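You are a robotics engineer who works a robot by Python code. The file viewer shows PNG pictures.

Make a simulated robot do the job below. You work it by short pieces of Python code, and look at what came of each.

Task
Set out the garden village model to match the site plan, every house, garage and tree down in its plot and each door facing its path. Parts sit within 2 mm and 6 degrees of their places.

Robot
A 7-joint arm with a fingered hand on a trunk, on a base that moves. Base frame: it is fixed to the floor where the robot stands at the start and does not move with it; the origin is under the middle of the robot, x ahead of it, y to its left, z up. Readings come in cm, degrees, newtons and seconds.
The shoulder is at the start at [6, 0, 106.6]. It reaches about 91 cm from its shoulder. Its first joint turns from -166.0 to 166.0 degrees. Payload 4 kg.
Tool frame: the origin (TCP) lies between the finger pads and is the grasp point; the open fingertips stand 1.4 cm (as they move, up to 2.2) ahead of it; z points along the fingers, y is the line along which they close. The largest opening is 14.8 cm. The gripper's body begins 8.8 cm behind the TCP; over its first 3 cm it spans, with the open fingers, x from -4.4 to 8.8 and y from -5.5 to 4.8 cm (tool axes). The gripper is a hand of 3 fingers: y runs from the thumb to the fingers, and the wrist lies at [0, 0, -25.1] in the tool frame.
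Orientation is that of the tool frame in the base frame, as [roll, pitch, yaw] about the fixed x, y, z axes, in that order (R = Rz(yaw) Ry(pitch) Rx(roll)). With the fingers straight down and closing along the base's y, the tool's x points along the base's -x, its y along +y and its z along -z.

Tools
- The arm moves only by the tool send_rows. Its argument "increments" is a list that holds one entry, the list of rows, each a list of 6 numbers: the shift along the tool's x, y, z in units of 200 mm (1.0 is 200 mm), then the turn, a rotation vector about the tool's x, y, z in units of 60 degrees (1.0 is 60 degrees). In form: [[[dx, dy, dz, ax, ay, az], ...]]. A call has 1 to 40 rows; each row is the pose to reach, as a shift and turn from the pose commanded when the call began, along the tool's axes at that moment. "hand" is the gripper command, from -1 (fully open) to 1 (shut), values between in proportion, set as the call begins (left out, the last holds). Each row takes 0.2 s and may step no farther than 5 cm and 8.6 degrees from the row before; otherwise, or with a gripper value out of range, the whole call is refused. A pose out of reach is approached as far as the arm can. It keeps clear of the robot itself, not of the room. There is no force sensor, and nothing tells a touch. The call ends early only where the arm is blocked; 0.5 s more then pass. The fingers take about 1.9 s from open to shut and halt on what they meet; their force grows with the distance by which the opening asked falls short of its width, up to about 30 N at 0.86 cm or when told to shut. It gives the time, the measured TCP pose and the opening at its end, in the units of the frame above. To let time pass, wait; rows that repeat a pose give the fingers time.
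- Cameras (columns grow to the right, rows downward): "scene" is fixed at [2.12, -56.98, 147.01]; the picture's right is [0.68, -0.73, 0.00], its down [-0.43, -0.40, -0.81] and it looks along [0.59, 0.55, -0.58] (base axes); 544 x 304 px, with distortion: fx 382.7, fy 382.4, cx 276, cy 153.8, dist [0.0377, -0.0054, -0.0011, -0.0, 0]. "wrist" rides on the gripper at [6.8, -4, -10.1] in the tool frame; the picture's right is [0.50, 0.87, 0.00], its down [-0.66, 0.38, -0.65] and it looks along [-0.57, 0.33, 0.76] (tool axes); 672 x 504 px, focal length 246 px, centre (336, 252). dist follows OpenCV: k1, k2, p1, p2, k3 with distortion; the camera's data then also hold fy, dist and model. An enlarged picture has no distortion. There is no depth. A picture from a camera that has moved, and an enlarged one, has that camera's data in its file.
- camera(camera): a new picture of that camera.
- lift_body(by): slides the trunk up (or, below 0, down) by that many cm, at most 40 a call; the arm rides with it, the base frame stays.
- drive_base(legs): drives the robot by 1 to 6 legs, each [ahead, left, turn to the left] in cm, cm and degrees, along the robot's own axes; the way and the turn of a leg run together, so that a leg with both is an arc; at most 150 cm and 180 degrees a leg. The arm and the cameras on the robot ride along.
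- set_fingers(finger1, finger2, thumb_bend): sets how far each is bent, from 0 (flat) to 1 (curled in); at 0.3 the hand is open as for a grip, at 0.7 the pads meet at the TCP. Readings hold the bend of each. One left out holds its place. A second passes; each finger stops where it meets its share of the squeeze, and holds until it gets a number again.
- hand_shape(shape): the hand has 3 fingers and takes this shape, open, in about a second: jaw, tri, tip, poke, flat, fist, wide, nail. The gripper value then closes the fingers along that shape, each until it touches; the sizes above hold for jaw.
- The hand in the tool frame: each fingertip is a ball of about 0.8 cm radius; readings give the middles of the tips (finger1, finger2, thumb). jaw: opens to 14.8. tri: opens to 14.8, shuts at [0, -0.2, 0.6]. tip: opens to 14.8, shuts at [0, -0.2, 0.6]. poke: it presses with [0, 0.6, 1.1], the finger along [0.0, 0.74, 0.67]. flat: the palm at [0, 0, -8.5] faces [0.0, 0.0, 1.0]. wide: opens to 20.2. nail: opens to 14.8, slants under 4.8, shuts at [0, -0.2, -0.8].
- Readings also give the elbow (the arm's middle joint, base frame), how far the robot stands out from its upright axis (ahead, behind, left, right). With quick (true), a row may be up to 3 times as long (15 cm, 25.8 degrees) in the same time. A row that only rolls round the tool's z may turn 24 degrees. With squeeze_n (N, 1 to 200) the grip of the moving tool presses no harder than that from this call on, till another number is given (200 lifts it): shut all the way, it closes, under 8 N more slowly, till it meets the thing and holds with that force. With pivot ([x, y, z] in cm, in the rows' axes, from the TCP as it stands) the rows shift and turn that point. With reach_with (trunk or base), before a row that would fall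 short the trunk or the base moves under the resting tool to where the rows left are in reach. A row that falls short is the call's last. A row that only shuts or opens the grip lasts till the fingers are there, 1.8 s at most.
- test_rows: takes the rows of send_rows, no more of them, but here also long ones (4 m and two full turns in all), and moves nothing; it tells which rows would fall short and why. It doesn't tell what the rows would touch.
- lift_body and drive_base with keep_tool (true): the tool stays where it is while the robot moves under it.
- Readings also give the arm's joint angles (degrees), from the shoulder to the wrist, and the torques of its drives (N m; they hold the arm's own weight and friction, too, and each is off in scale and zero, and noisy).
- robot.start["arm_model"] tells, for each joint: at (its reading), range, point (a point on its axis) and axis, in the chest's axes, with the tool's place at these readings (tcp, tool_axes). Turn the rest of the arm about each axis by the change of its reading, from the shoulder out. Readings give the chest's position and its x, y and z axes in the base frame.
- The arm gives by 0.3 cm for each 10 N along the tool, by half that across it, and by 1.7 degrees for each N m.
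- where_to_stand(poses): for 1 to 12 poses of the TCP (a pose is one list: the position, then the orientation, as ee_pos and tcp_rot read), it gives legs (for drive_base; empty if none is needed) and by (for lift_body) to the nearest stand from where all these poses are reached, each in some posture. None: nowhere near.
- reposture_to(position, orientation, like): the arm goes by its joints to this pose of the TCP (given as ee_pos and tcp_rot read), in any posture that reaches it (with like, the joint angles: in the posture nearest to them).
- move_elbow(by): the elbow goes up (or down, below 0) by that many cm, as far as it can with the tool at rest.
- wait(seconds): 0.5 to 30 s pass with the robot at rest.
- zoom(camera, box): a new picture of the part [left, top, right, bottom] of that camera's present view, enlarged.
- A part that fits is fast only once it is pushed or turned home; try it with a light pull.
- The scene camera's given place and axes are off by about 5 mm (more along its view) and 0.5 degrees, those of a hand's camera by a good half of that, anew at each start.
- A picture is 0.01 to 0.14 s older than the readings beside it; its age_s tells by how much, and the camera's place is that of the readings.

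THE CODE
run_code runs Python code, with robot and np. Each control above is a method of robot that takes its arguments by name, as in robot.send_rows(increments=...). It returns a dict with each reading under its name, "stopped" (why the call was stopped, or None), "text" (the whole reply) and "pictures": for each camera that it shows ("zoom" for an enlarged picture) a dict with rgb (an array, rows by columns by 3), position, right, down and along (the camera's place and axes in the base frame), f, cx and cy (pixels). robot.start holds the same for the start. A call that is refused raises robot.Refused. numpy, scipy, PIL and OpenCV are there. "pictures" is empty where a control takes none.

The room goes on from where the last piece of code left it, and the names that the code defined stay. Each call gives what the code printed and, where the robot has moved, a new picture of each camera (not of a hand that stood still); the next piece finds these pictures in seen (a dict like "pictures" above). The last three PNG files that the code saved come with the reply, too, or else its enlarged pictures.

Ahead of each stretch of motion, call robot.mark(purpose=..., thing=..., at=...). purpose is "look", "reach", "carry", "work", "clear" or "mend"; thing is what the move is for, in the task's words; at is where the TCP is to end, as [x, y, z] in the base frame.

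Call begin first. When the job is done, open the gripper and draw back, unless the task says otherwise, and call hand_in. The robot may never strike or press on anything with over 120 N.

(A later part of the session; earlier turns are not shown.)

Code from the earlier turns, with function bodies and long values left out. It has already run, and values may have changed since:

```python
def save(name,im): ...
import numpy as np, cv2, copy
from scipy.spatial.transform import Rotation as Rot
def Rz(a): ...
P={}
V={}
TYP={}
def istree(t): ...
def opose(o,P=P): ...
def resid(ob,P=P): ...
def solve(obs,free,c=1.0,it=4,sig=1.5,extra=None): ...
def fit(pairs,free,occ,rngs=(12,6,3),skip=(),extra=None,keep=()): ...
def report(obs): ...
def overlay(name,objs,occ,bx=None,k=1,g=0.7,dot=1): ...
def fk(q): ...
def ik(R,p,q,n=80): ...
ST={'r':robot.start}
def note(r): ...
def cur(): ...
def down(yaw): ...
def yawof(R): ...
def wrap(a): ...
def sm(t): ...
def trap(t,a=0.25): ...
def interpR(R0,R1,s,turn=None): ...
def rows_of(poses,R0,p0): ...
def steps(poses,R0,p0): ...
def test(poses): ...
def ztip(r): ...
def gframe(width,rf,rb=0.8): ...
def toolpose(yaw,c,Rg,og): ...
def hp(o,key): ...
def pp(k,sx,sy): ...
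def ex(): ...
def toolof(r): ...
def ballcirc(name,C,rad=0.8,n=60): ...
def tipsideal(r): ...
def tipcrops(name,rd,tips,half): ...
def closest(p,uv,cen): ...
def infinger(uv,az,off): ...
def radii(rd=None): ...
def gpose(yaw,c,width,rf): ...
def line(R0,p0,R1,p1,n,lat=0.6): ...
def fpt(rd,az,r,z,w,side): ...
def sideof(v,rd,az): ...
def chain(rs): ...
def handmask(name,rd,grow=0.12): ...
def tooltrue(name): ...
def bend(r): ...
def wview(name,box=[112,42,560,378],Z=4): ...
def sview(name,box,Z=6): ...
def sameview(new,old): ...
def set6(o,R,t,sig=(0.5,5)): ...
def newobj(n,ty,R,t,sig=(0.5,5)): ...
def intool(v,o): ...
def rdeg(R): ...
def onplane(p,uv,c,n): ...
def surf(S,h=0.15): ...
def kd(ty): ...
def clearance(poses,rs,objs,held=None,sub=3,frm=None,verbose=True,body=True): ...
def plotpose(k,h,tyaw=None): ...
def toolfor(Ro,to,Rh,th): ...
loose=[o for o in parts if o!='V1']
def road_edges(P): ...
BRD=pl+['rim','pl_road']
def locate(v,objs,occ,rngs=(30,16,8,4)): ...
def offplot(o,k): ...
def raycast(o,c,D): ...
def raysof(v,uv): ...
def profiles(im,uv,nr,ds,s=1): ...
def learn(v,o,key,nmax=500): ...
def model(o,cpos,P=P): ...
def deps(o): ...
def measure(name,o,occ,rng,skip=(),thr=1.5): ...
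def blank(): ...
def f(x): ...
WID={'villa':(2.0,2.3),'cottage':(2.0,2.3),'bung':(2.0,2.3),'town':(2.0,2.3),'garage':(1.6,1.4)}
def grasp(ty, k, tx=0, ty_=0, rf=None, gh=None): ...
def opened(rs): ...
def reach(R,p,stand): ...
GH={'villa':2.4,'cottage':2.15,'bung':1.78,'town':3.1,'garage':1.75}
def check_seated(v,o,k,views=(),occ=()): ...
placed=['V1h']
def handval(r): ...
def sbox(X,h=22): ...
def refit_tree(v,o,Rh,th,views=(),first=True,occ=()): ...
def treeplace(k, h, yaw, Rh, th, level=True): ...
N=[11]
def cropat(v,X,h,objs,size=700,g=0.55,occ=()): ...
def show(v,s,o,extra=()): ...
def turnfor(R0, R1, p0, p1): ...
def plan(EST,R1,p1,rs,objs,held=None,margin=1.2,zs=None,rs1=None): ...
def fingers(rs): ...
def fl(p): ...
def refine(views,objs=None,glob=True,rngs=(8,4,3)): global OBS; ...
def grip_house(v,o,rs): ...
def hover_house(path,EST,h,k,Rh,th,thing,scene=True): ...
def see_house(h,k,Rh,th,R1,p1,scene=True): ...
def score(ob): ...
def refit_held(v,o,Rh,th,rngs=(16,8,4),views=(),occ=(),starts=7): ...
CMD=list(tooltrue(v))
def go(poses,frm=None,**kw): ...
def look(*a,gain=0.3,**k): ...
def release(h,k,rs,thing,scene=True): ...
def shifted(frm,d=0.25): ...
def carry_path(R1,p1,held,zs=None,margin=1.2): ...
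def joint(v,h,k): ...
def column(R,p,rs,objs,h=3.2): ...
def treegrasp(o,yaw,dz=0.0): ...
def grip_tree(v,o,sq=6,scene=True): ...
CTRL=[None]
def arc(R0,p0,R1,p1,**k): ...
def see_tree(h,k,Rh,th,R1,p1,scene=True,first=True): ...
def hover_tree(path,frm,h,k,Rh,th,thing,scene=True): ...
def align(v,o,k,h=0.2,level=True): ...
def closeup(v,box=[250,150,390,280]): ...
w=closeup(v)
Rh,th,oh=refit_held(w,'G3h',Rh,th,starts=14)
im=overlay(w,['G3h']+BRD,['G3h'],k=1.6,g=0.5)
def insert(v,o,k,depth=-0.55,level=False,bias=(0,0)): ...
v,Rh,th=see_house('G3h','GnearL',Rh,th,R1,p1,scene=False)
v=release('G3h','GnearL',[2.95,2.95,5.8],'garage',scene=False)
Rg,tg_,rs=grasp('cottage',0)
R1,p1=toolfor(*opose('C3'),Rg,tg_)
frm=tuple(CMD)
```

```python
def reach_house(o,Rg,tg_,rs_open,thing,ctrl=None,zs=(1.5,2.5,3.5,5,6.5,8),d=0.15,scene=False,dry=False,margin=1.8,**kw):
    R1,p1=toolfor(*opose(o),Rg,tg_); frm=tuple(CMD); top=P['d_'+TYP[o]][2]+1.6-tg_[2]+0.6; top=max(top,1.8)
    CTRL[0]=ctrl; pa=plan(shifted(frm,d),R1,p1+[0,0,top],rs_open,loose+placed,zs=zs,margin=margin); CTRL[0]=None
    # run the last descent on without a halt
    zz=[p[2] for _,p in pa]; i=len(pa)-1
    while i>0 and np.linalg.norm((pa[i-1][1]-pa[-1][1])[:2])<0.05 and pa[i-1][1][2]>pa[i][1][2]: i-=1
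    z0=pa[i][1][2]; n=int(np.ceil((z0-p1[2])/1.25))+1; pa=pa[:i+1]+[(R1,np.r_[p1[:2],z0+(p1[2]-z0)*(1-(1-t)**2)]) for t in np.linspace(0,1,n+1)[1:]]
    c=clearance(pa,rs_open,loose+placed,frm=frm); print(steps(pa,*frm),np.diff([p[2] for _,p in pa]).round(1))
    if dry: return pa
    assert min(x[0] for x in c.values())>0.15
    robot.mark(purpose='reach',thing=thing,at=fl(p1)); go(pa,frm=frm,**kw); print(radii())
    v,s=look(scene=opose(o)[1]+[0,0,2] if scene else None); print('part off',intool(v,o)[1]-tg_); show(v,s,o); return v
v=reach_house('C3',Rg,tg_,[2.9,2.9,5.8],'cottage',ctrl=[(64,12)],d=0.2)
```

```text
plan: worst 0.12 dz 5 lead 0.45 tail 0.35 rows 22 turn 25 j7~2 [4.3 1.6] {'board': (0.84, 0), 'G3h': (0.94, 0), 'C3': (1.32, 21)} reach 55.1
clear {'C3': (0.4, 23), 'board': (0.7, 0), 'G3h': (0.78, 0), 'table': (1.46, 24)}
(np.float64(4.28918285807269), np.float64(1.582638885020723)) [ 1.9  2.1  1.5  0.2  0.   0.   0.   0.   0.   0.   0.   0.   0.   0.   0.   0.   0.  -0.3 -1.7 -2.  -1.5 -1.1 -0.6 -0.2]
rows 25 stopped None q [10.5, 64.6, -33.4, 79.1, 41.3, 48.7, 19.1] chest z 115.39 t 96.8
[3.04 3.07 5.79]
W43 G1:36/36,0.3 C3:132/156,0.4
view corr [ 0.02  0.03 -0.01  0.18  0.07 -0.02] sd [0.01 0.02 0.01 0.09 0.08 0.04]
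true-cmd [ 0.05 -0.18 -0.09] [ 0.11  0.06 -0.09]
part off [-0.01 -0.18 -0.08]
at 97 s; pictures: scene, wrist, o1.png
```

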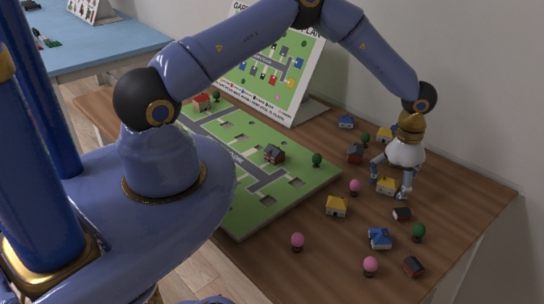

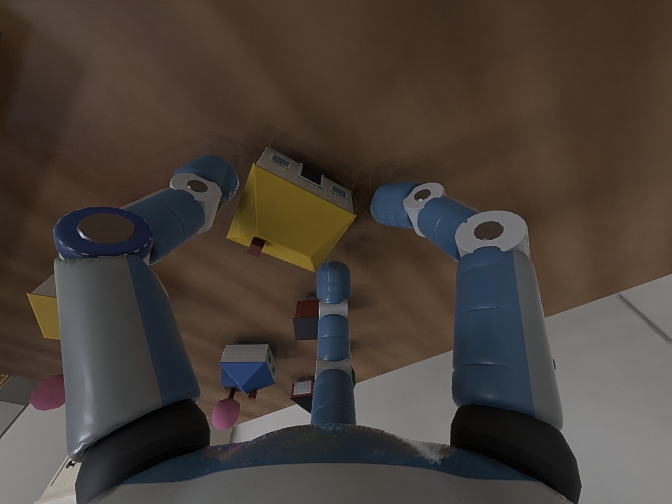

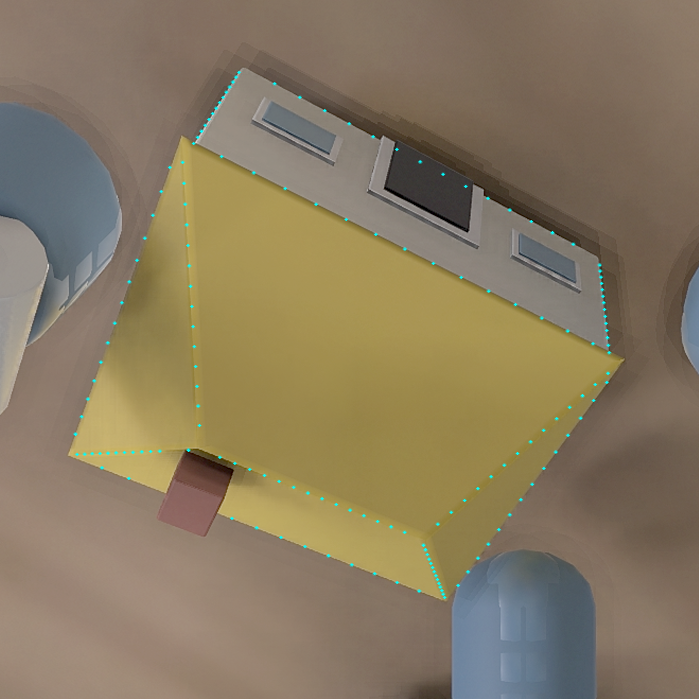

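```python
def grip_house(v,o,rt):
    h=o+'h'; TYP[h]=TYP[o]
    ob,sd=fit([(v,o)],['o_'+o],loose+placed,rngs=(4,3),skip=(4,5)); learn(v,o,h); Rh,th=intool(v,o)
    fingers([0.85,0.85,rt]); r=note(robot.wait(seconds=0.5)); print(radii(),np.array(r['fingertips'])[:,2])
    N[0]+=1; w='W%d'%N[0]; wview(w,[168,100,420,320],Z=4); sameview(w,v); handmask(w,r,0.0)
    hw=WID[TYP[o]][0 if abs(Rh[1,0])>0.7 else 1]; th=th.copy(); th[1]=-radii()[2]+0.6+hw-Rh[1,2]*GH[TYP[o]]
    Rh,th,oh=refit_held(w,h,Rh,th,rngs=(20,12,6,4)); loose.remove(o); show(w,(),h); return w,Rh,th
w,Rh,th=grip_house(v,'C3',5.0)
R1,p1=toolfor(*plotpose('Cnear',0.5),Rh,th); print(p1,yawof(R1),column(*toolfor(*plotpose('Cnear',-0.55),Rh,th),[3,3,5.7],placed))
CTRL[0]=[(65,12)]; path,frm=carry_path(R1,p1,('cottage',Rh,th),zs=(3,4,5,6.5),margin=1.6); CTRL[0]=None
```

```text
fingers [2.05 1.91 5.11] [0.93 0.77 0.61] t 98.1
[1.36 1.46 5.2 ] [0.69 0.76 0.54]
starts [205, 204, 203, 76, 62, 62, 52]
W44 C3h:108/121,0.3 C3h~:408/500,0.2
in hand [ 0.17 -2.25  2.72] axis [0.27 0.08] sd [0.   0.01 0.01 0.06 0.09 0.07]
[53.73 40.21 85.11] -8.678161178239128 {'board': 0.83, 'G3h': 1.17}
plan: worst 0.31 dz 6.5 lead 0.45 tail 0.35 rows 24 turn -23 j7~134 [4.4 1.4] {'table*': (0.35, 0), 'board*': (0.95, 23), 'table': (1.69, 0)} reach 46.4
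at 99 s; pictures: scene, wrist, o1.png
```

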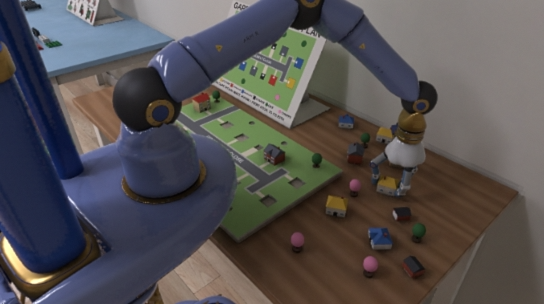

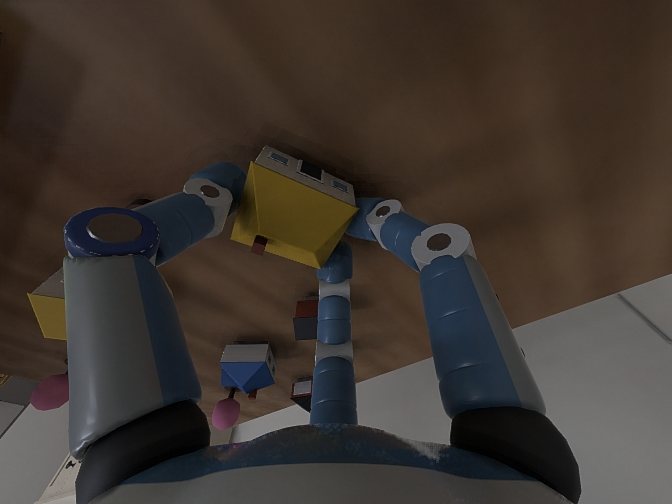

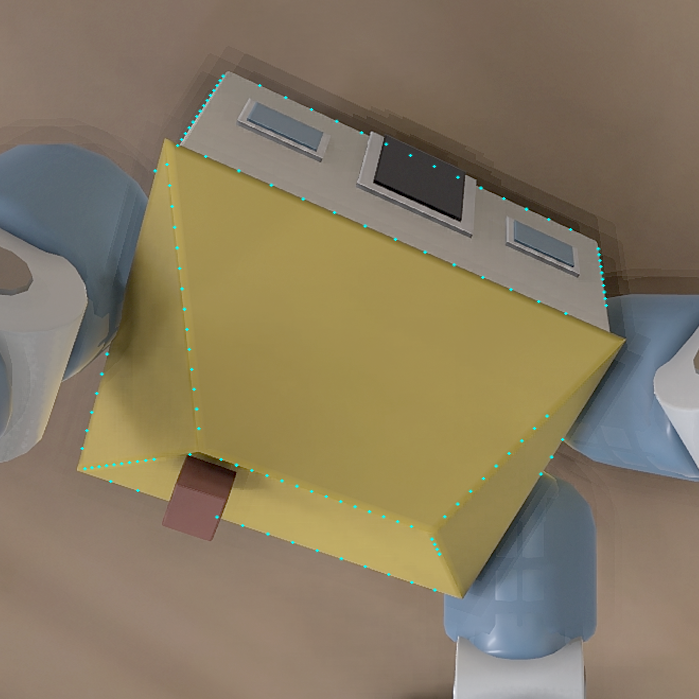

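```python
v,Rh,th=hover_house(path,frm,'C3h','Cnear',Rh,th,'cottage',scene=False); print(ST['r']['fingertips'])
```

```text
rows 26 stopped None q [-90.4, 54.6, -39.3, 103.5, 50.5, 41.2, 120.9] chest z 115.43 t 104.3
[1.01 1.29 5.2 ]
W45 pl_Cnear:4/10,1.0 pl_Bnear:11/15,0.1 pl_Tnear:4/4,0.3 pl_K2:18/19,0.2 rim:16/17,0.4 pl_road:114/133,0.2
view corr [-0.04 -0.02  0.07  0.12 -0.03 -0.02] sd [0.01 0.01 0.01 0.02 0.04 0.01]
true-cmd [-0.01 -0.04 -0.15] [-0.04 -0.24  0.09]
tool err [-0.01 -0.04 -0.15] [-0.04 -0.24  0.09]
starts [183, 183, 182, 182, 182, 62, 49]
W45 C3h:100/110,0.4 C3h~:351/500,0.2
in hand [ 0.16 -2.22  2.67] axis [-2.08 -0.84] sd [0.   0.01 0.01 0.07 0.09 0.08]
off (array([-0.02, -0.07,  0.41]), array([-1.03, -2.56, -2.71]))
[[0.82, 0.59, 0.49], [-1.11, 0.65, 0.7], [0.01, -5.2, 0.54]]
at 104 s; pictures: scene, wrist, o1.png
```

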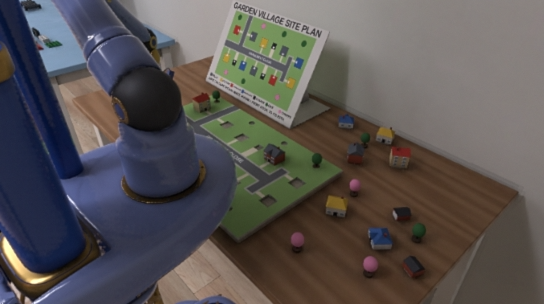

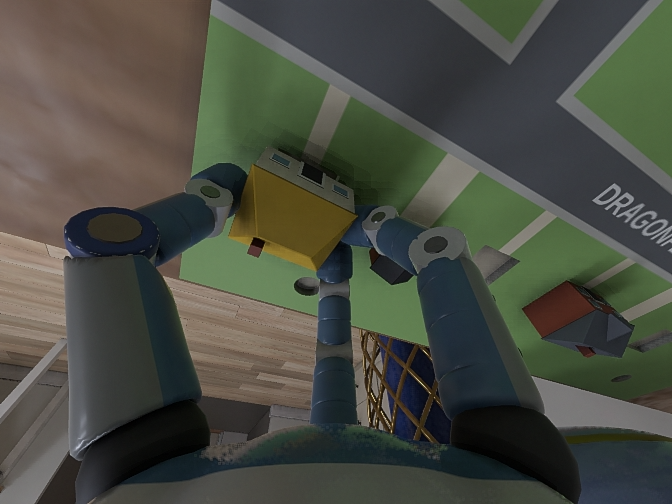

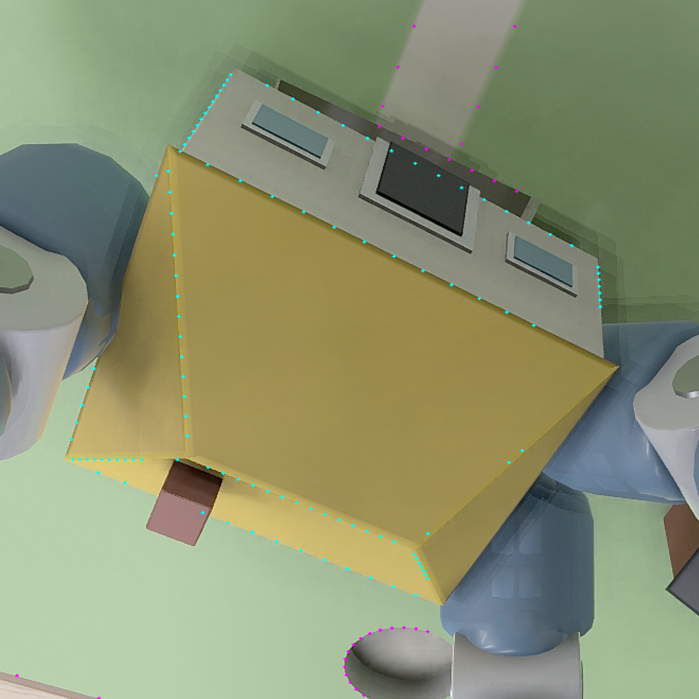

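```python
R1,p1=align(v,'C3h','Cnear',h=0.25); print(radii()); v,Rh,th=see_house('C3h','Cnear',Rh,th,R1,p1,scene=False)
```

```text
rows 4 stopped None q [-86.9, 53.8, -36.9, 103.2, 51.4, 41.7, 115.8] chest z 115.43 t 105.3
[1.01 1.29 5.2 ]
W46 pl_Bnear:5/8,0.1 pl_K2:22/22,0.1 rim:16/17,0.5 pl_road:119/136,0.2
view corr [-0.06 -0.   -0.02 -0.03  0.06 -0.05] sd [0.01 0.01 0.01 0.02 0.04 0.01]
true-cmd [-0.03 -0.01  0.01] [ 0.19 -0.16 -0.15]
tool err [-0.02  0.02  0.11] [ 0.22  0.01 -0.21]
starts [184, 184, 184, 184, 184, 183, 183]
W46 C3h:101/112,0.4 C3h~:348/500,0.2
in hand [ 0.16 -2.22  2.67] axis [-2.1  -0.82] sd [0.   0.01 0.01 0.07 0.09 0.08]
off (array([-0.02,  0.03,  0.37]), array([ 0.24,  0.01, -0.23]))
at 105 s; pictures: scene, wrist, o1.png
```

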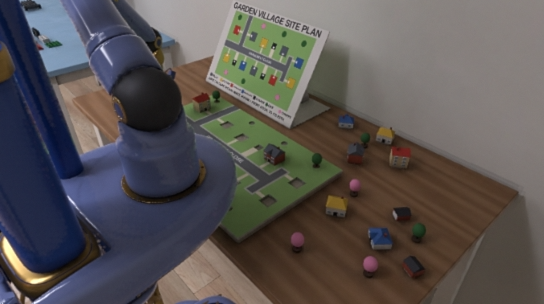

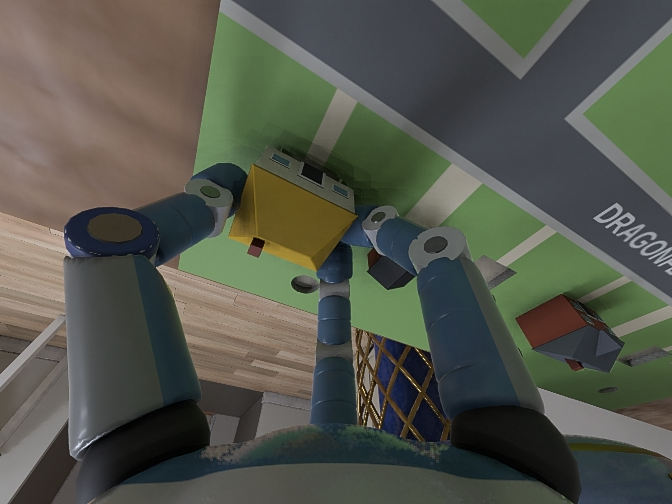

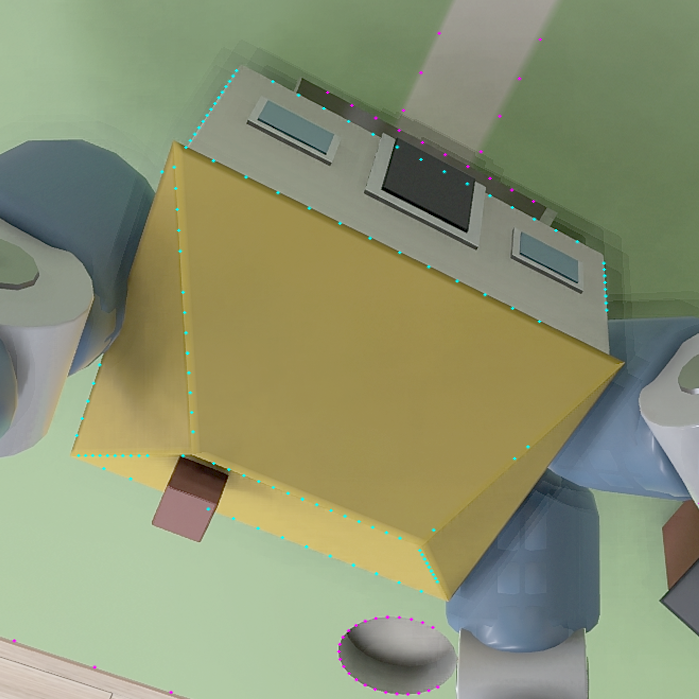

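```python
R1,p1=insert(v,'C3h','Cnear'); print(radii()); v,Rh,th=see_house('C3h','Cnear',Rh,th,R1,p1,scene=False)
```

```text
rows 4 stopped None q [-86.3, 54.7, -36.0, 103.1, 52.2, 40.8, 115.2] chest z 115.43 t 106.3
[1.02 1.29 5.2 ]
W47 pl_Bnear:5/8,0.1 pl_K2:21/21,0.2 rim:14/15,0.4 pl_road:104/120,0.2
view corr [ 0.04 -0.06  0.07  0.01  0.08  0.01] sd [0.01 0.01 0.01 0.02 0.04 0.01]
true-cmd [-0.03 -0.05  0.08] [ 0.16 -0.07 -0.1 ]
tool err [-0.01 -0.04  0.07] [0.03 0.05 0.01]
starts [183, 183, 183, 183, 183, 182, 182]
W47 C3h:98/103,0.3 C3h~:351/500,0.3
in hand [ 0.16 -2.23  2.66] axis [-2.44 -0.96] sd [0.   0.01 0.01 0.07 0.09 0.08]
off (array([-0.  , -0.03, -0.47]), array([ 0.11, -0.28, -0.26]))
at 106 s; pictures: scene, wrist, o1.png
```

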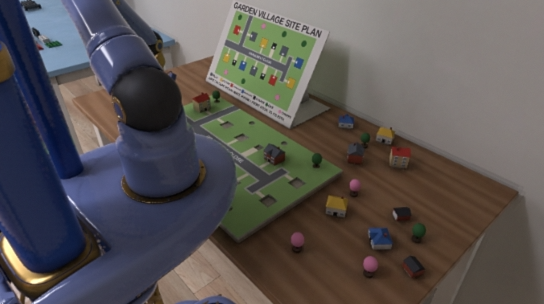

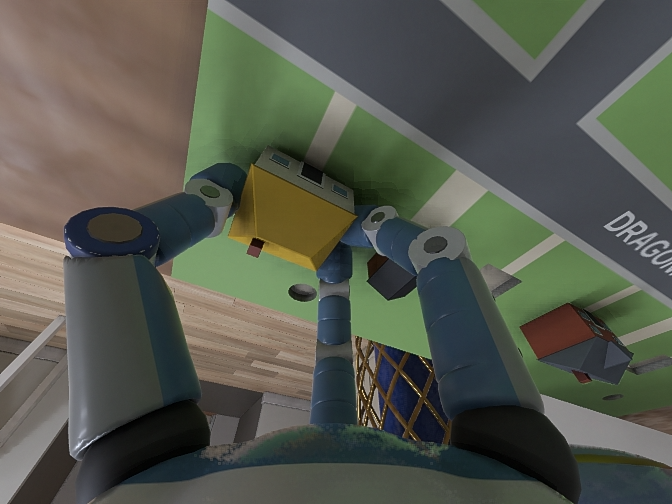

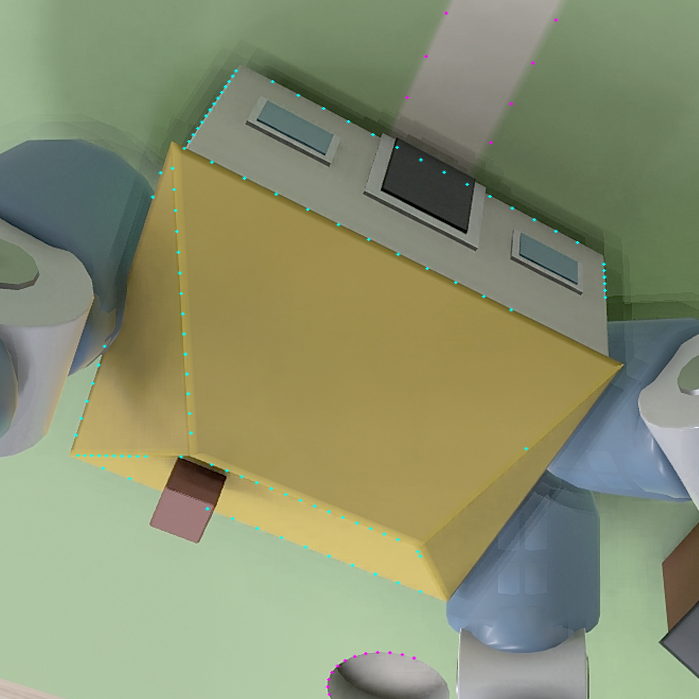

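```python
v=release('C3h','Cnear',[2.8,2.8,5.85],'cottage',scene=False)
Rg,tg_,rs=grasp('garage',180,rf=1.45); print(rs,tg_); R1,p1=toolfor(*opose('G1'),Rg,tg_); print(column(R1,p1,[2.8,2.8,5.85],loose))
pa=reach_house('G1',Rg,tg_,[2.6,2.6,5.85],'garage',ctrl=[(66,12)],d=0.15,dry=True)
```

```text
fingers [2.03 2.24 6.04] [0.41 0.66 0.62] t 107.6
W48 pl_K2:21/22,0.2 rim:16/17,0.2 pl_road:98/114,0.2
view corr [ 0.04 -0.05  0.06  0.01  0.1   0.01] sd [0.01 0.01 0.01 0.02 0.04 0.01]
true-cmd [-0.03 -0.04  0.07] [ 0.13 -0.04 -0.09]
starts [210, 209, 209, 208]
W48 C3h:126/138,0.5 C3h~:366/500,0.2
in hand [ 0.22 -2.33  2.78] axis [-2.14 -1.21] sd [0.   0.01 0.01 0.07 0.09 0.08]
SEATED? Cnear (array([ 0.04,  0.05, -0.58]), array([-0.12,  0.03,  0.25]))
[1.45 1.45 3.37] [ 0.   -1.32  2.4 ]
{'G1': 0.69, 'B1': 1.35}
plan: worst -0.04 dz 6.5 lead 0.45 tail 0.35 rows 25 turn -34 j7~48 [4.3 1.9] {'C3h': (0.05, 0), 'board': (1.02, 0), 'G3h': (1.12, 0), 'G1': (1.36, 24)} reach 52.8
clear {'C3h': (0.09, 0), 'G1': (0.51, 27), 'board': (0.9, 0), 'table': (1.05, 27), 'G3h': (1.18, 0), 'B1': (1.45, 27), 'O_a': (1.95, 26)}
(np.float64(4.251709601411473), np.float64(1.8944058356795037)) [ 1.8  2.1  1.7  0.7  0.   0.   0.   0.   0.   0.   0.   0.   0.   0.   0.   0.   0.   0.   0.  -0.3 -1.5 -2.1 -1.8 -1.2 -0.9 -0.5 -0.2]
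at 108 s; pictures: scene, wrist, o1.png
```

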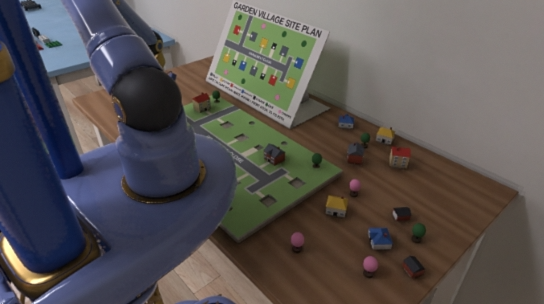

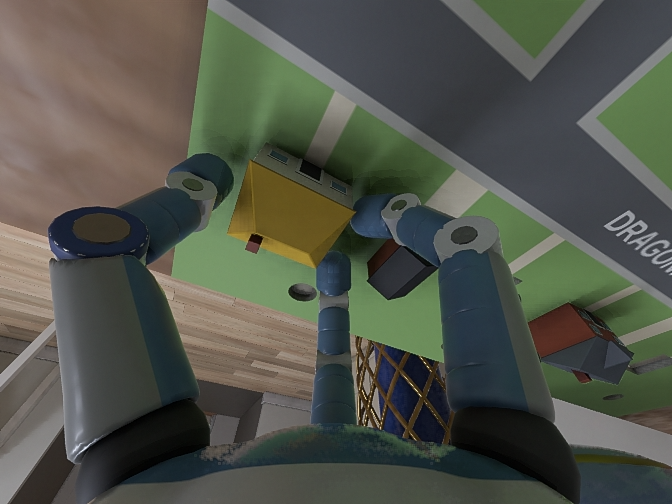

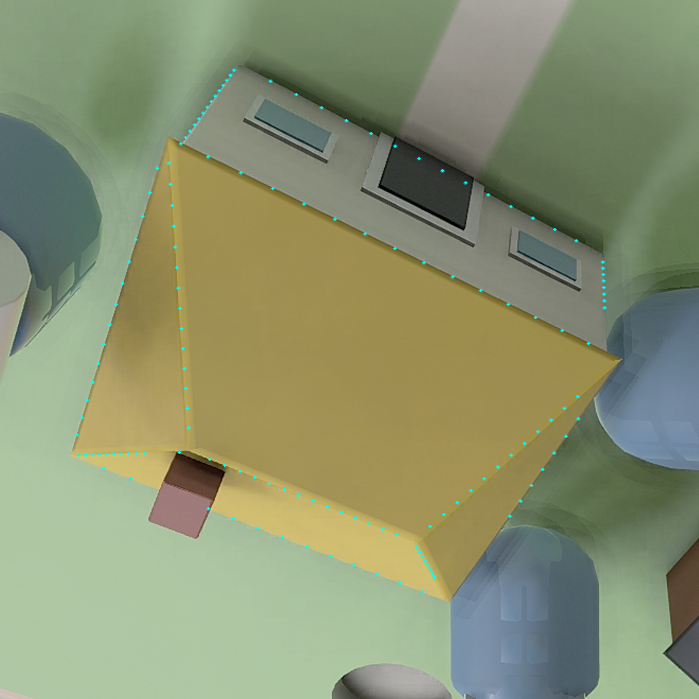

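```python
import inspect
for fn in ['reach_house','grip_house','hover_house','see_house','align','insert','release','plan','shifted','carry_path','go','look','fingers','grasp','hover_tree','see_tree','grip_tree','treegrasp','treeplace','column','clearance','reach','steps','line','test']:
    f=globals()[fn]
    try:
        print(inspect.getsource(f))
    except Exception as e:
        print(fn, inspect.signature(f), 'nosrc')
print(loose, placed)
print(CMD, radii())
```

```text
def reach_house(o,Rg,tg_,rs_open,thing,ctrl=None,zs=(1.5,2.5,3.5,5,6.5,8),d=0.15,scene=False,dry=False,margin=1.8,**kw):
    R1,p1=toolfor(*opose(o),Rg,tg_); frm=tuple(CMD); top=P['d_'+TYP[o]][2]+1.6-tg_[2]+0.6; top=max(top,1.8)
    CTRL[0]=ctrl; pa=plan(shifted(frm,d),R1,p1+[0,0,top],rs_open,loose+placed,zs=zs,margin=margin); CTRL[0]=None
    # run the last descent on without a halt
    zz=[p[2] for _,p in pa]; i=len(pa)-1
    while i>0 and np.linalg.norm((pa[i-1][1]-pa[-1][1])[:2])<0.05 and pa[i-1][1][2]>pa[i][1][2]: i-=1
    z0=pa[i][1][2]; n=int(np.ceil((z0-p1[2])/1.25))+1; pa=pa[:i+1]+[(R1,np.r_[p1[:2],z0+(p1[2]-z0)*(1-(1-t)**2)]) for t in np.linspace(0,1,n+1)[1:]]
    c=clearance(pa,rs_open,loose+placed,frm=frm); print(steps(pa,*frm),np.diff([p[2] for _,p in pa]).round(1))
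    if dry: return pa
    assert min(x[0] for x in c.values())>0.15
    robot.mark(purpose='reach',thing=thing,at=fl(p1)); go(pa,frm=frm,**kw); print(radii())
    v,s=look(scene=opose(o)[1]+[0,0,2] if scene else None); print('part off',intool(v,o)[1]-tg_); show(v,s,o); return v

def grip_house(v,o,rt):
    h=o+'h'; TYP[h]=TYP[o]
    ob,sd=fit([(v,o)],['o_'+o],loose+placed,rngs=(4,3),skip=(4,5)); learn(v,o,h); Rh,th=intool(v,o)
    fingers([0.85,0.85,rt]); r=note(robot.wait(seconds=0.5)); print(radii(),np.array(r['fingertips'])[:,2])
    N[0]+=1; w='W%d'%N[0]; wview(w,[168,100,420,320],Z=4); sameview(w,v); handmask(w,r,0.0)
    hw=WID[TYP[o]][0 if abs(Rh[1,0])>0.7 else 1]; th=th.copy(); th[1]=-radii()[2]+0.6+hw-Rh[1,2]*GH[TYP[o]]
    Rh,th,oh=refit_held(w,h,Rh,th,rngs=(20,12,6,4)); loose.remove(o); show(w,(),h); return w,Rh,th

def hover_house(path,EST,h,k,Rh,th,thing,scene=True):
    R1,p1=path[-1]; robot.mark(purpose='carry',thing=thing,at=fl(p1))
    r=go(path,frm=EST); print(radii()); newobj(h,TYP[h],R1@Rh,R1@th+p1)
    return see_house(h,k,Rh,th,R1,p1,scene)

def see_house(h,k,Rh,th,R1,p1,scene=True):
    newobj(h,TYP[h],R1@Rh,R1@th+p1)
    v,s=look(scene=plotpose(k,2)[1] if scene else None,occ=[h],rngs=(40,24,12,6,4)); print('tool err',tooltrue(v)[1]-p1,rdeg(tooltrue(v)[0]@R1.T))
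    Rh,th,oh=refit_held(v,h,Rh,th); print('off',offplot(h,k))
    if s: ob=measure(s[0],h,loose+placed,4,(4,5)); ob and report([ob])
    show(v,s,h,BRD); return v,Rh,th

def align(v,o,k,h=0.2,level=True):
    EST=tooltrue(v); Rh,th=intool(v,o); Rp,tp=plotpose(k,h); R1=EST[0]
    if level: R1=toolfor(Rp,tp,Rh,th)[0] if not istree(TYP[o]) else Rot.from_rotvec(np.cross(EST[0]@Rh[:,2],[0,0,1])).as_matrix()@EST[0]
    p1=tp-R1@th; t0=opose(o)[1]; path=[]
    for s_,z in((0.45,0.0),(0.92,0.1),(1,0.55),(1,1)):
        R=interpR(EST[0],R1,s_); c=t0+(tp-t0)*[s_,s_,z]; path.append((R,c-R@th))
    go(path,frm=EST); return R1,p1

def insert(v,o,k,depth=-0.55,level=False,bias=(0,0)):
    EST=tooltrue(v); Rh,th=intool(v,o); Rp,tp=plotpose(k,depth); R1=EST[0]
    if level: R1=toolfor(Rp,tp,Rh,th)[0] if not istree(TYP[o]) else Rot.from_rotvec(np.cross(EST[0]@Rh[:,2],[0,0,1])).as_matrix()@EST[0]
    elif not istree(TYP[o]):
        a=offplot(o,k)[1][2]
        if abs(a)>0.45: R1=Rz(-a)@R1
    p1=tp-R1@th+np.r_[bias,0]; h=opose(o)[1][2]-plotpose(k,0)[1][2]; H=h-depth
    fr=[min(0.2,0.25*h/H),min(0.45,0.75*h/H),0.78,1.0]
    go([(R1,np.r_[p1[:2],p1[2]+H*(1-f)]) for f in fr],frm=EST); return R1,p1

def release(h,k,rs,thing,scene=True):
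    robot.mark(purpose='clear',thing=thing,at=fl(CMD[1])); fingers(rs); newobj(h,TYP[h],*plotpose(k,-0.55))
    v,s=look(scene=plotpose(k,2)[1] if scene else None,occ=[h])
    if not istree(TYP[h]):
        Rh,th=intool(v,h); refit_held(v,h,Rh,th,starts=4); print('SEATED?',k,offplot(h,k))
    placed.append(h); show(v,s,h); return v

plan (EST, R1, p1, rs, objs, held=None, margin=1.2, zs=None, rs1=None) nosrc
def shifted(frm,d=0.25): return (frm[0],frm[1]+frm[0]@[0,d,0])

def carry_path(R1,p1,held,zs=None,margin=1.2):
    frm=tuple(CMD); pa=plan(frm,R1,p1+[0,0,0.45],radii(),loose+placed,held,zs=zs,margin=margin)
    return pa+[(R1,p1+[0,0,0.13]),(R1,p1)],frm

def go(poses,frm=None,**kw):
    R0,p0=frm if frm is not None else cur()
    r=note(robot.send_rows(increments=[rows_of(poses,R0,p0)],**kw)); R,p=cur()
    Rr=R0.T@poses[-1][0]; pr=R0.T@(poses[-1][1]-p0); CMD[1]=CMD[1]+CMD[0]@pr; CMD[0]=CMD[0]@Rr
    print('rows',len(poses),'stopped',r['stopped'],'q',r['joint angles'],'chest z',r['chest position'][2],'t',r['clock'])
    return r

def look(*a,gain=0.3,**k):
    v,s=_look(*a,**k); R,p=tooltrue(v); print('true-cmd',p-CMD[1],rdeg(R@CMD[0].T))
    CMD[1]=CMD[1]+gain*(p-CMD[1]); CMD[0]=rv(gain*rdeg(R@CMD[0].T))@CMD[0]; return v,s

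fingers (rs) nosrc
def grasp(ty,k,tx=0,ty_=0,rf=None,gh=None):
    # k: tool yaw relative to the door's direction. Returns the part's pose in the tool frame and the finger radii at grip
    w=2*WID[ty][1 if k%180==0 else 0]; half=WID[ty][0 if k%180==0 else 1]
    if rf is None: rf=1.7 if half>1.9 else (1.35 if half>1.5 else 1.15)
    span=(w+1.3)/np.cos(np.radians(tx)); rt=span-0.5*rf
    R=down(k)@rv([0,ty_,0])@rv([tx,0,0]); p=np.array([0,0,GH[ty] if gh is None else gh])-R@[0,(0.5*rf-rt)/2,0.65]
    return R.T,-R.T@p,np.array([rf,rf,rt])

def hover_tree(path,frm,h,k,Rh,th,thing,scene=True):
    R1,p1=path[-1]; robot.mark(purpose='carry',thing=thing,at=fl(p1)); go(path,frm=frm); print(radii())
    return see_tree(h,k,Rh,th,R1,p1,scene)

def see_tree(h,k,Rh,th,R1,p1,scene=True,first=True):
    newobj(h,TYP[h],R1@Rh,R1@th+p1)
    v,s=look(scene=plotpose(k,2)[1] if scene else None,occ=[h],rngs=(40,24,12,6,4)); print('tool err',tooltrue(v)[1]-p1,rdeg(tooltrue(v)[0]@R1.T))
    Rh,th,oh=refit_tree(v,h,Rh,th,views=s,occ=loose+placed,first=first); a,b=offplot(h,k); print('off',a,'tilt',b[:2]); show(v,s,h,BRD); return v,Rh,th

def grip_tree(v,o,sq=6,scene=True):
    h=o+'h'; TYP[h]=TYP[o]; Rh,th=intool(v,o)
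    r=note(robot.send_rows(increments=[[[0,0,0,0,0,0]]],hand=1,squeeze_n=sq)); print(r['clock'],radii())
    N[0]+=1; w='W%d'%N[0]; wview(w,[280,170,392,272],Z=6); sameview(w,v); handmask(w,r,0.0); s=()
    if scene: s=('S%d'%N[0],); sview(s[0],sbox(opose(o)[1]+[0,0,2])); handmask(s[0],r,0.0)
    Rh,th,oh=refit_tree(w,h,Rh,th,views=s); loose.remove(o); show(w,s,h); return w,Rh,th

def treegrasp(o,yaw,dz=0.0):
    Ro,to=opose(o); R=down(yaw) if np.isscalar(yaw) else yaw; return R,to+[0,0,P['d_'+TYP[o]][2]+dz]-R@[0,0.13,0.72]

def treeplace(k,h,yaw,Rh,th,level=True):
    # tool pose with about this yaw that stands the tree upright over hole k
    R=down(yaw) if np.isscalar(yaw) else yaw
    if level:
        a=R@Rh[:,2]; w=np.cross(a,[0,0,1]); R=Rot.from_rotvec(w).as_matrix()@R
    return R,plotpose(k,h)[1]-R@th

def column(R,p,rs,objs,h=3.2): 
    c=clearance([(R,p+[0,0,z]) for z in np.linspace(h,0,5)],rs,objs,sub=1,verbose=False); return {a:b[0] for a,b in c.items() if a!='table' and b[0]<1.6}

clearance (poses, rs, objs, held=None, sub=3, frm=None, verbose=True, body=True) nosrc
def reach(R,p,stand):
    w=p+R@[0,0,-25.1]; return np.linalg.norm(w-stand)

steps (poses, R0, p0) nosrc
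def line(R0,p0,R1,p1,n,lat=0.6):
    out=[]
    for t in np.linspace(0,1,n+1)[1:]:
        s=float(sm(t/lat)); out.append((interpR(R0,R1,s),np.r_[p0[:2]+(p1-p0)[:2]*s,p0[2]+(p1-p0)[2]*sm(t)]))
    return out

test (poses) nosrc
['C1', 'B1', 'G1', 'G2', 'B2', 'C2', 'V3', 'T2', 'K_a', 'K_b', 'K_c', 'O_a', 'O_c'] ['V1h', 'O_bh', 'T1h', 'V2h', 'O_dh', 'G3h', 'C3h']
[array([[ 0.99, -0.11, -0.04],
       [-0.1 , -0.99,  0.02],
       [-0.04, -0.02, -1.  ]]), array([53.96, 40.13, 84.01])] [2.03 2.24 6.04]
at 108 s; pictures: none, as the robot has not moved
```

```python
Rg,tg_,rs=grasp('garage',180,rf=1.45); print(rs)
for rs_ in ([2.03,2.24,6.04],[2.6,2.6,5.85]):
    for d in (0,0.15,0.3,0.4):
        R,p=shifted(tuple(CMD),d); print(rs_,d,column(R,p,rs_,placed,h=4))
pa=reach_house('G1',Rg,tg_,[2.6,2.6,5.85],'garage',ctrl=[(66,12)],d=0.35,dry=True)
for R,p in pa: print(p, rdeg(R@down(0).T))
```

```text
[1.45 1.45 3.37]
[2.03, 2.24, 6.04] 0 {'C3h': 0.17, 'board': 0.65, 'G3h': 1.23}
[2.03, 2.24, 6.04] 0.15 {'C3h': 0.3, 'board': 0.65, 'G3h': 1.1}
[2.03, 2.24, 6.04] 0.3 {'C3h': 0.15, 'board': 0.65, 'G3h': 0.96}
[2.03, 2.24, 6.04] 0.4 {'C3h': 0.05, 'board': 0.65, 'G3h': 0.87}
[2.6, 2.6, 5.85] 0 {'C3h': 0.28, 'board': 0.65, 'G3h': 1.17}
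[2.6, 2.6, 5.85] 0.15 {'C3h': 0.13, 'board': 0.65, 'G3h': 1.04}
[2.6, 2.6, 5.85] 0.3 {'C3h': -0.02, 'board': 0.64, 'G3h': 0.9}
[2.6, 2.6, 5.85] 0.4 {'C3h': -0.12, 'board': 0.64, 'G3h': 0.81}
plan: worst -0.03 dz 8 lead 0.6 tail 0.35 rows 26 turn -34 j7~48 [4.4 2. ] {'C3h': (-0.14, 0), 'G3h': (0.92, 0), 'board': (0.97, 0), 'G1': (1.36, 25)} reach 52.8
clear {'C3h': (-0.13, 0), 'G1': (0.51, 28), 'board': (0.87, 0), 'G3h': (1.03, 0), 'table': (1.05, 28), 'B1': (1.45, 28), 'O_a': (1.95, 27)}
(np.float64(4.3708694220377975), np.float64(1.9504722765176705)) [ 1.6  2.1  2.1  1.5  0.5  0.   0.   0.   0.   0.   0.   0.   0.   0.   0.   0.   0.   0.   0.  -0.2 -1.3 -2.  -2.1 -1.6 -1.2 -0.9 -0.5 -0.2]
[53.92 39.78 84.66] [ 1.11  2.13 -6.04]
[53.92 39.78 86.31] [ 1.11  2.13 -6.04]
[53.92 39.78 88.42] [ 1.11  2.13 -6.04]
[53.99 39.62 90.5 ] [ 1.11  2.13 -6.12]
[54.55 38.3  92.03] [ 1.1   2.08 -6.75]
[55.64 35.64 92.51] [ 1.08  1.99 -8.04]
[57.11 31.74 92.51] [ 1.05  1.86 -9.89]
[58.54 27.62 92.51] [  1.01   1.72 -11.84]
[59.86 23.45 92.51] [  0.97   1.59 -13.78]
[61.08 19.26 92.51] [  0.93   1.46 -15.73]
[62.21 15.04 92.51] [  0.88   1.33 -17.67]
[63.26 10.8  92.51] [  0.82   1.2  -19.62]
[64.23  6.55 92.51] [  0.76   1.08 -21.56]
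[65.12  2.27 92.51] [  0.7    0.95 -23.51]
[65.94 -2.02 92.51] [  0.63   0.83 -25.46]
[66.7  -6.32 92.51] [  0.56   0.71 -27.4 ]
[ 67.4  -10.63  92.51] [  0.49   0.6  -29.35]
[ 68.05 -14.95  92.51] [  0.41   0.48 -31.29]
[ 68.64 -19.28  92.51] [  0.33   0.37 -33.24]
[ 69.18 -23.61  92.51] [  0.24   0.26 -35.19]
[ 69.67 -27.95  92.33] [  0.15   0.16 -37.13]
[ 70.06 -31.65  91.06] [  0.07   0.07 -38.79]
[ 70.28 -33.91  89.06] [  0.02   0.02 -39.8 ]
[ 70.36 -34.74  86.92] [  0.     0.   -40.17]
[ 70.36 -34.75  85.34] [  0.     0.   -40.18]
[ 70.36 -34.75  84.1 ] [  0.     0.   -40.18]
[ 70.36 -34.75  83.22] [  0.     0.   -40.18]
[ 70.36 -34.75  82.7 ] [  0.     0.   -40.18]
[ 70.36 -34.75  82.52] [  0.     0.   -40.18]
at 108 s; pictures: none, as the robot has not moved
```

```python
for rs_ in ([2.03,2.24,6.04],[2.7,2.7,6.04]):
    R,p=shifted(tuple(CMD),0.08); print(rs_,column(R,p,rs_,placed,h=4))
v=reach_house('G1',Rg,tg_,[2.6,2.6,6.04],'garage',ctrl=[(66,12)],d=0.08,zs=(5,6.5,8))
```

```text
[2.03, 2.24, 6.04] {'C3h': 0.25, 'board': 0.65, 'G3h': 1.16}
[2.7, 2.7, 6.04] {'C3h': 0.37, 'board': 0.65, 'G3h': 1.09}
plan: worst -0.03 dz 6.5 lead 0.45 tail 0.35 rows 25 turn -34 j7~48 [4.3 1.9] {'C3h': (0.3, 0), 'board': (1.02, 0), 'G3h': (1.18, 0), 'G1': (1.36, 24)} reach 52.8
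clear {'C3h': (0.32, 0), 'G1': (0.51, 27), 'board': (0.9, 0), 'table': (1.05, 27), 'G3h': (1.2, 0), 'B1': (1.45, 27), 'O_a': (1.95, 26)}
(np.float64(4.254230828952478), np.float64(1.893934376980642)) [ 1.8  2.1  1.7  0.7  0.   0.   0.   0.   0.   0.   0.   0.   0.   0.   0.   0.   0.   0.   0.  -0.3 -1.5 -2.1 -1.8 -1.2 -0.9 -0.5 -0.2]
rows 28 stopped None q [12.9, 66.1, -43.6, 86.6, 54.7, 50.3, 54.0] chest z 115.4 t 113.5
[2.79 2.75 6.04]
W49 rim:1/1,0.4 C1:22/24,0.3 B1:43/43,0.2 G1:141/172,0.6 O_a:29/38,0.5
view corr [ 0.16 -0.02 -0.04  0.13  0.3  -0.  ] sd [0.01 0.01 0.01 0.04 0.06 0.03]
true-cmd [0.17 0.11 0.15] [-0.13  0.15 -0.13]
part off [-0.06  0.18  0.14]
at 114 s; pictures: scene, wrist, o1.png
```

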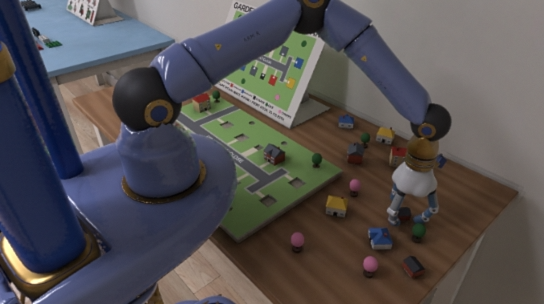

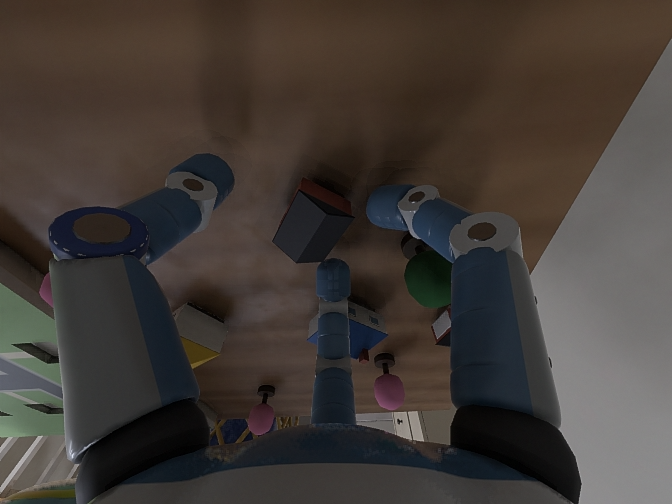

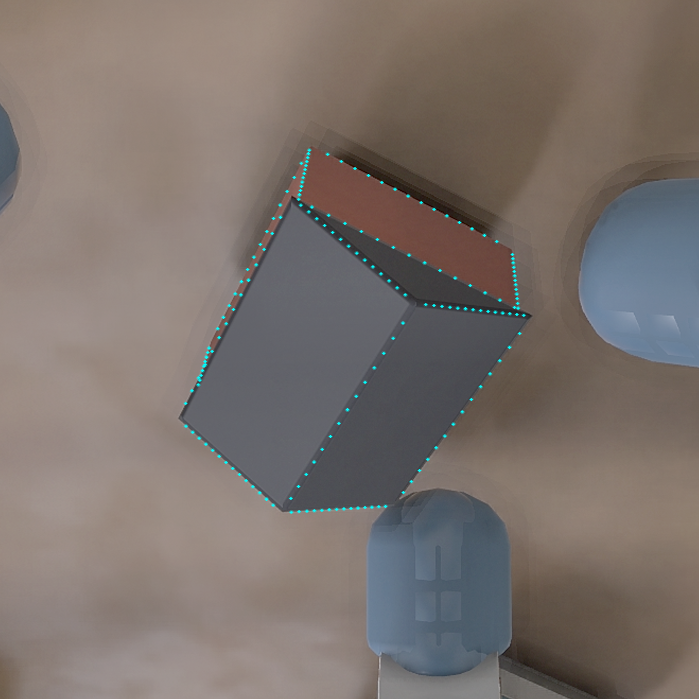

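```python
w,Rh,th=grip_house(v,'G1',3.3)
print(Rh,th, rdeg(Rh@Rg.T), th-tg_)
R1,p1=toolfor(*plotpose('Gfar',0.5),Rh,th); CTRL[0]=None
path,frm=carry_path(R1,p1,('garage',Rh,th)); print(steps(path,*frm))
print(column(*toolfor(*plotpose('Gfar',-0.55),Rh,th),[3.0,3.0,4.4],placed))
```

```text
fingers [1.8  1.88 3.48] [0.73 0.8  0.63] t 114.8
[1.62 1.2  3.48] [0.79 0.69 0.63]
starts [179, 177, 177, 177, 177, 102, 97]
W50 G1h:115/141,0.3 G1h~:314/347,0.1
in hand [-0.06 -1.36  2.55] axis [1.44 0.15] sd [0.01 0.01 0.01 0.07 0.12 0.11]
[[-1.   -0.    0.03]
 [-0.    1.    0.  ]
 [-0.03  0.   -1.  ]] [-0.06 -1.36  2.55] [ 0.15 -1.44  0.27] [-0.06 -0.03  0.15]
plan: worst 0.30 dz 6 lead 0.45 tail 0.35 rows 18 turn 36 j7~74 [4.2 3.4] {'table*': (0.16, 0), 'board*': (0.95, 17), 'table': (1.33, 0), 'V2h': (1.46, 17)} reach 36.8
(np.float64(4.175952824009989), np.float64(3.408921617598999))
{'board': 0.6, 'V2h': 0.92}
at 115 s; pictures: scene, wrist, o1.png
```

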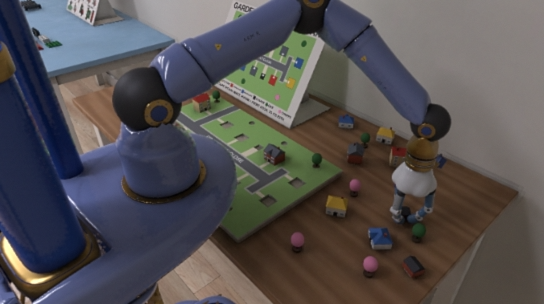

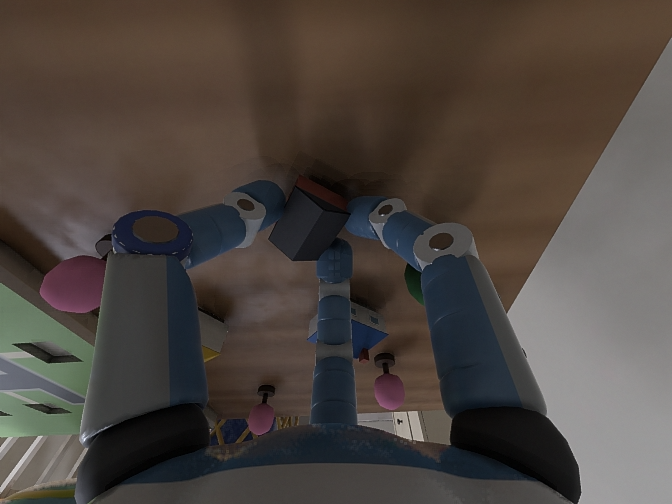

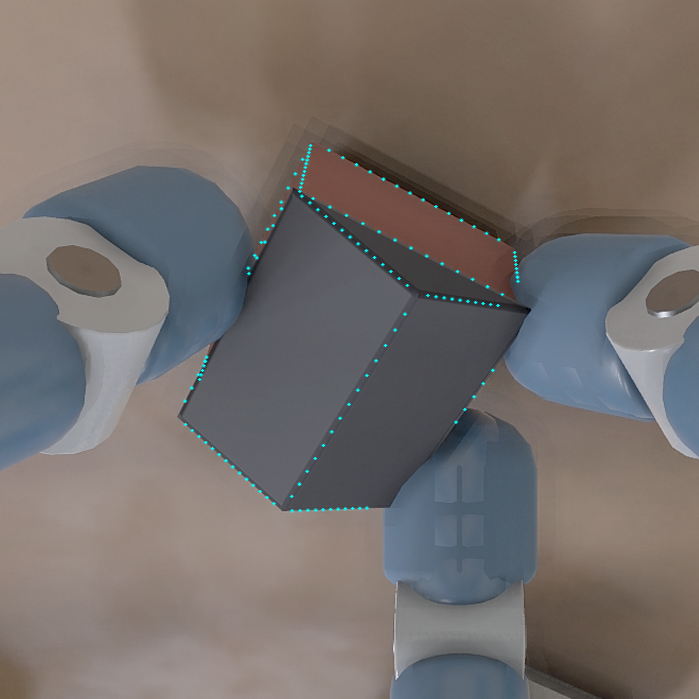

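```python
v,Rh,th=hover_house(path,frm,'G1h','Gfar',Rh,th,'garage',scene=True)
```

```text
rows 20 stopped None q [-44.1, 43.9, -33.5, 124.9, 56.3, 26.2, 59.8] chest z 115.44 t 119.6
[0.92 0.99 3.53]
W51 pl_Cfar:36/40,0.4 pl_Bnear:13/18,0.1 pl_GnearR:6/16,0.1 pl_O2:31/32,0.4 rim:20/20,0.3 pl_road:60/68,0.1 C1:22/22,0.2 K_c:35/49,0.5
view corr [-0.01  0.08 -0.1  -0.08  0.06  0.02] sd [0.01 0.   0.01 0.01 0.03 0.01]
true-cmd [-0.15  0.11 -0.02] [-0.27  0.17  0.17]
tool err [-0.15  0.11 -0.02] [-0.27  0.17  0.17]
starts [158, 157, 157, 157, 156, 156, 156]
W51 G1h:105/120,0.2 G1h~:262/347,0.1
in hand [ 0.1  -1.45  2.48] axis [-1.64 -0.51] sd [0.01 0.01 0.01 0.07 0.13 0.11]
off (array([-0.01,  0.17,  0.55]), array([-0.93, -2.94,  0.25]))
S51 G1h:29/42,0.2
at 120 s; pictures: scene, wrist, o1.png
```

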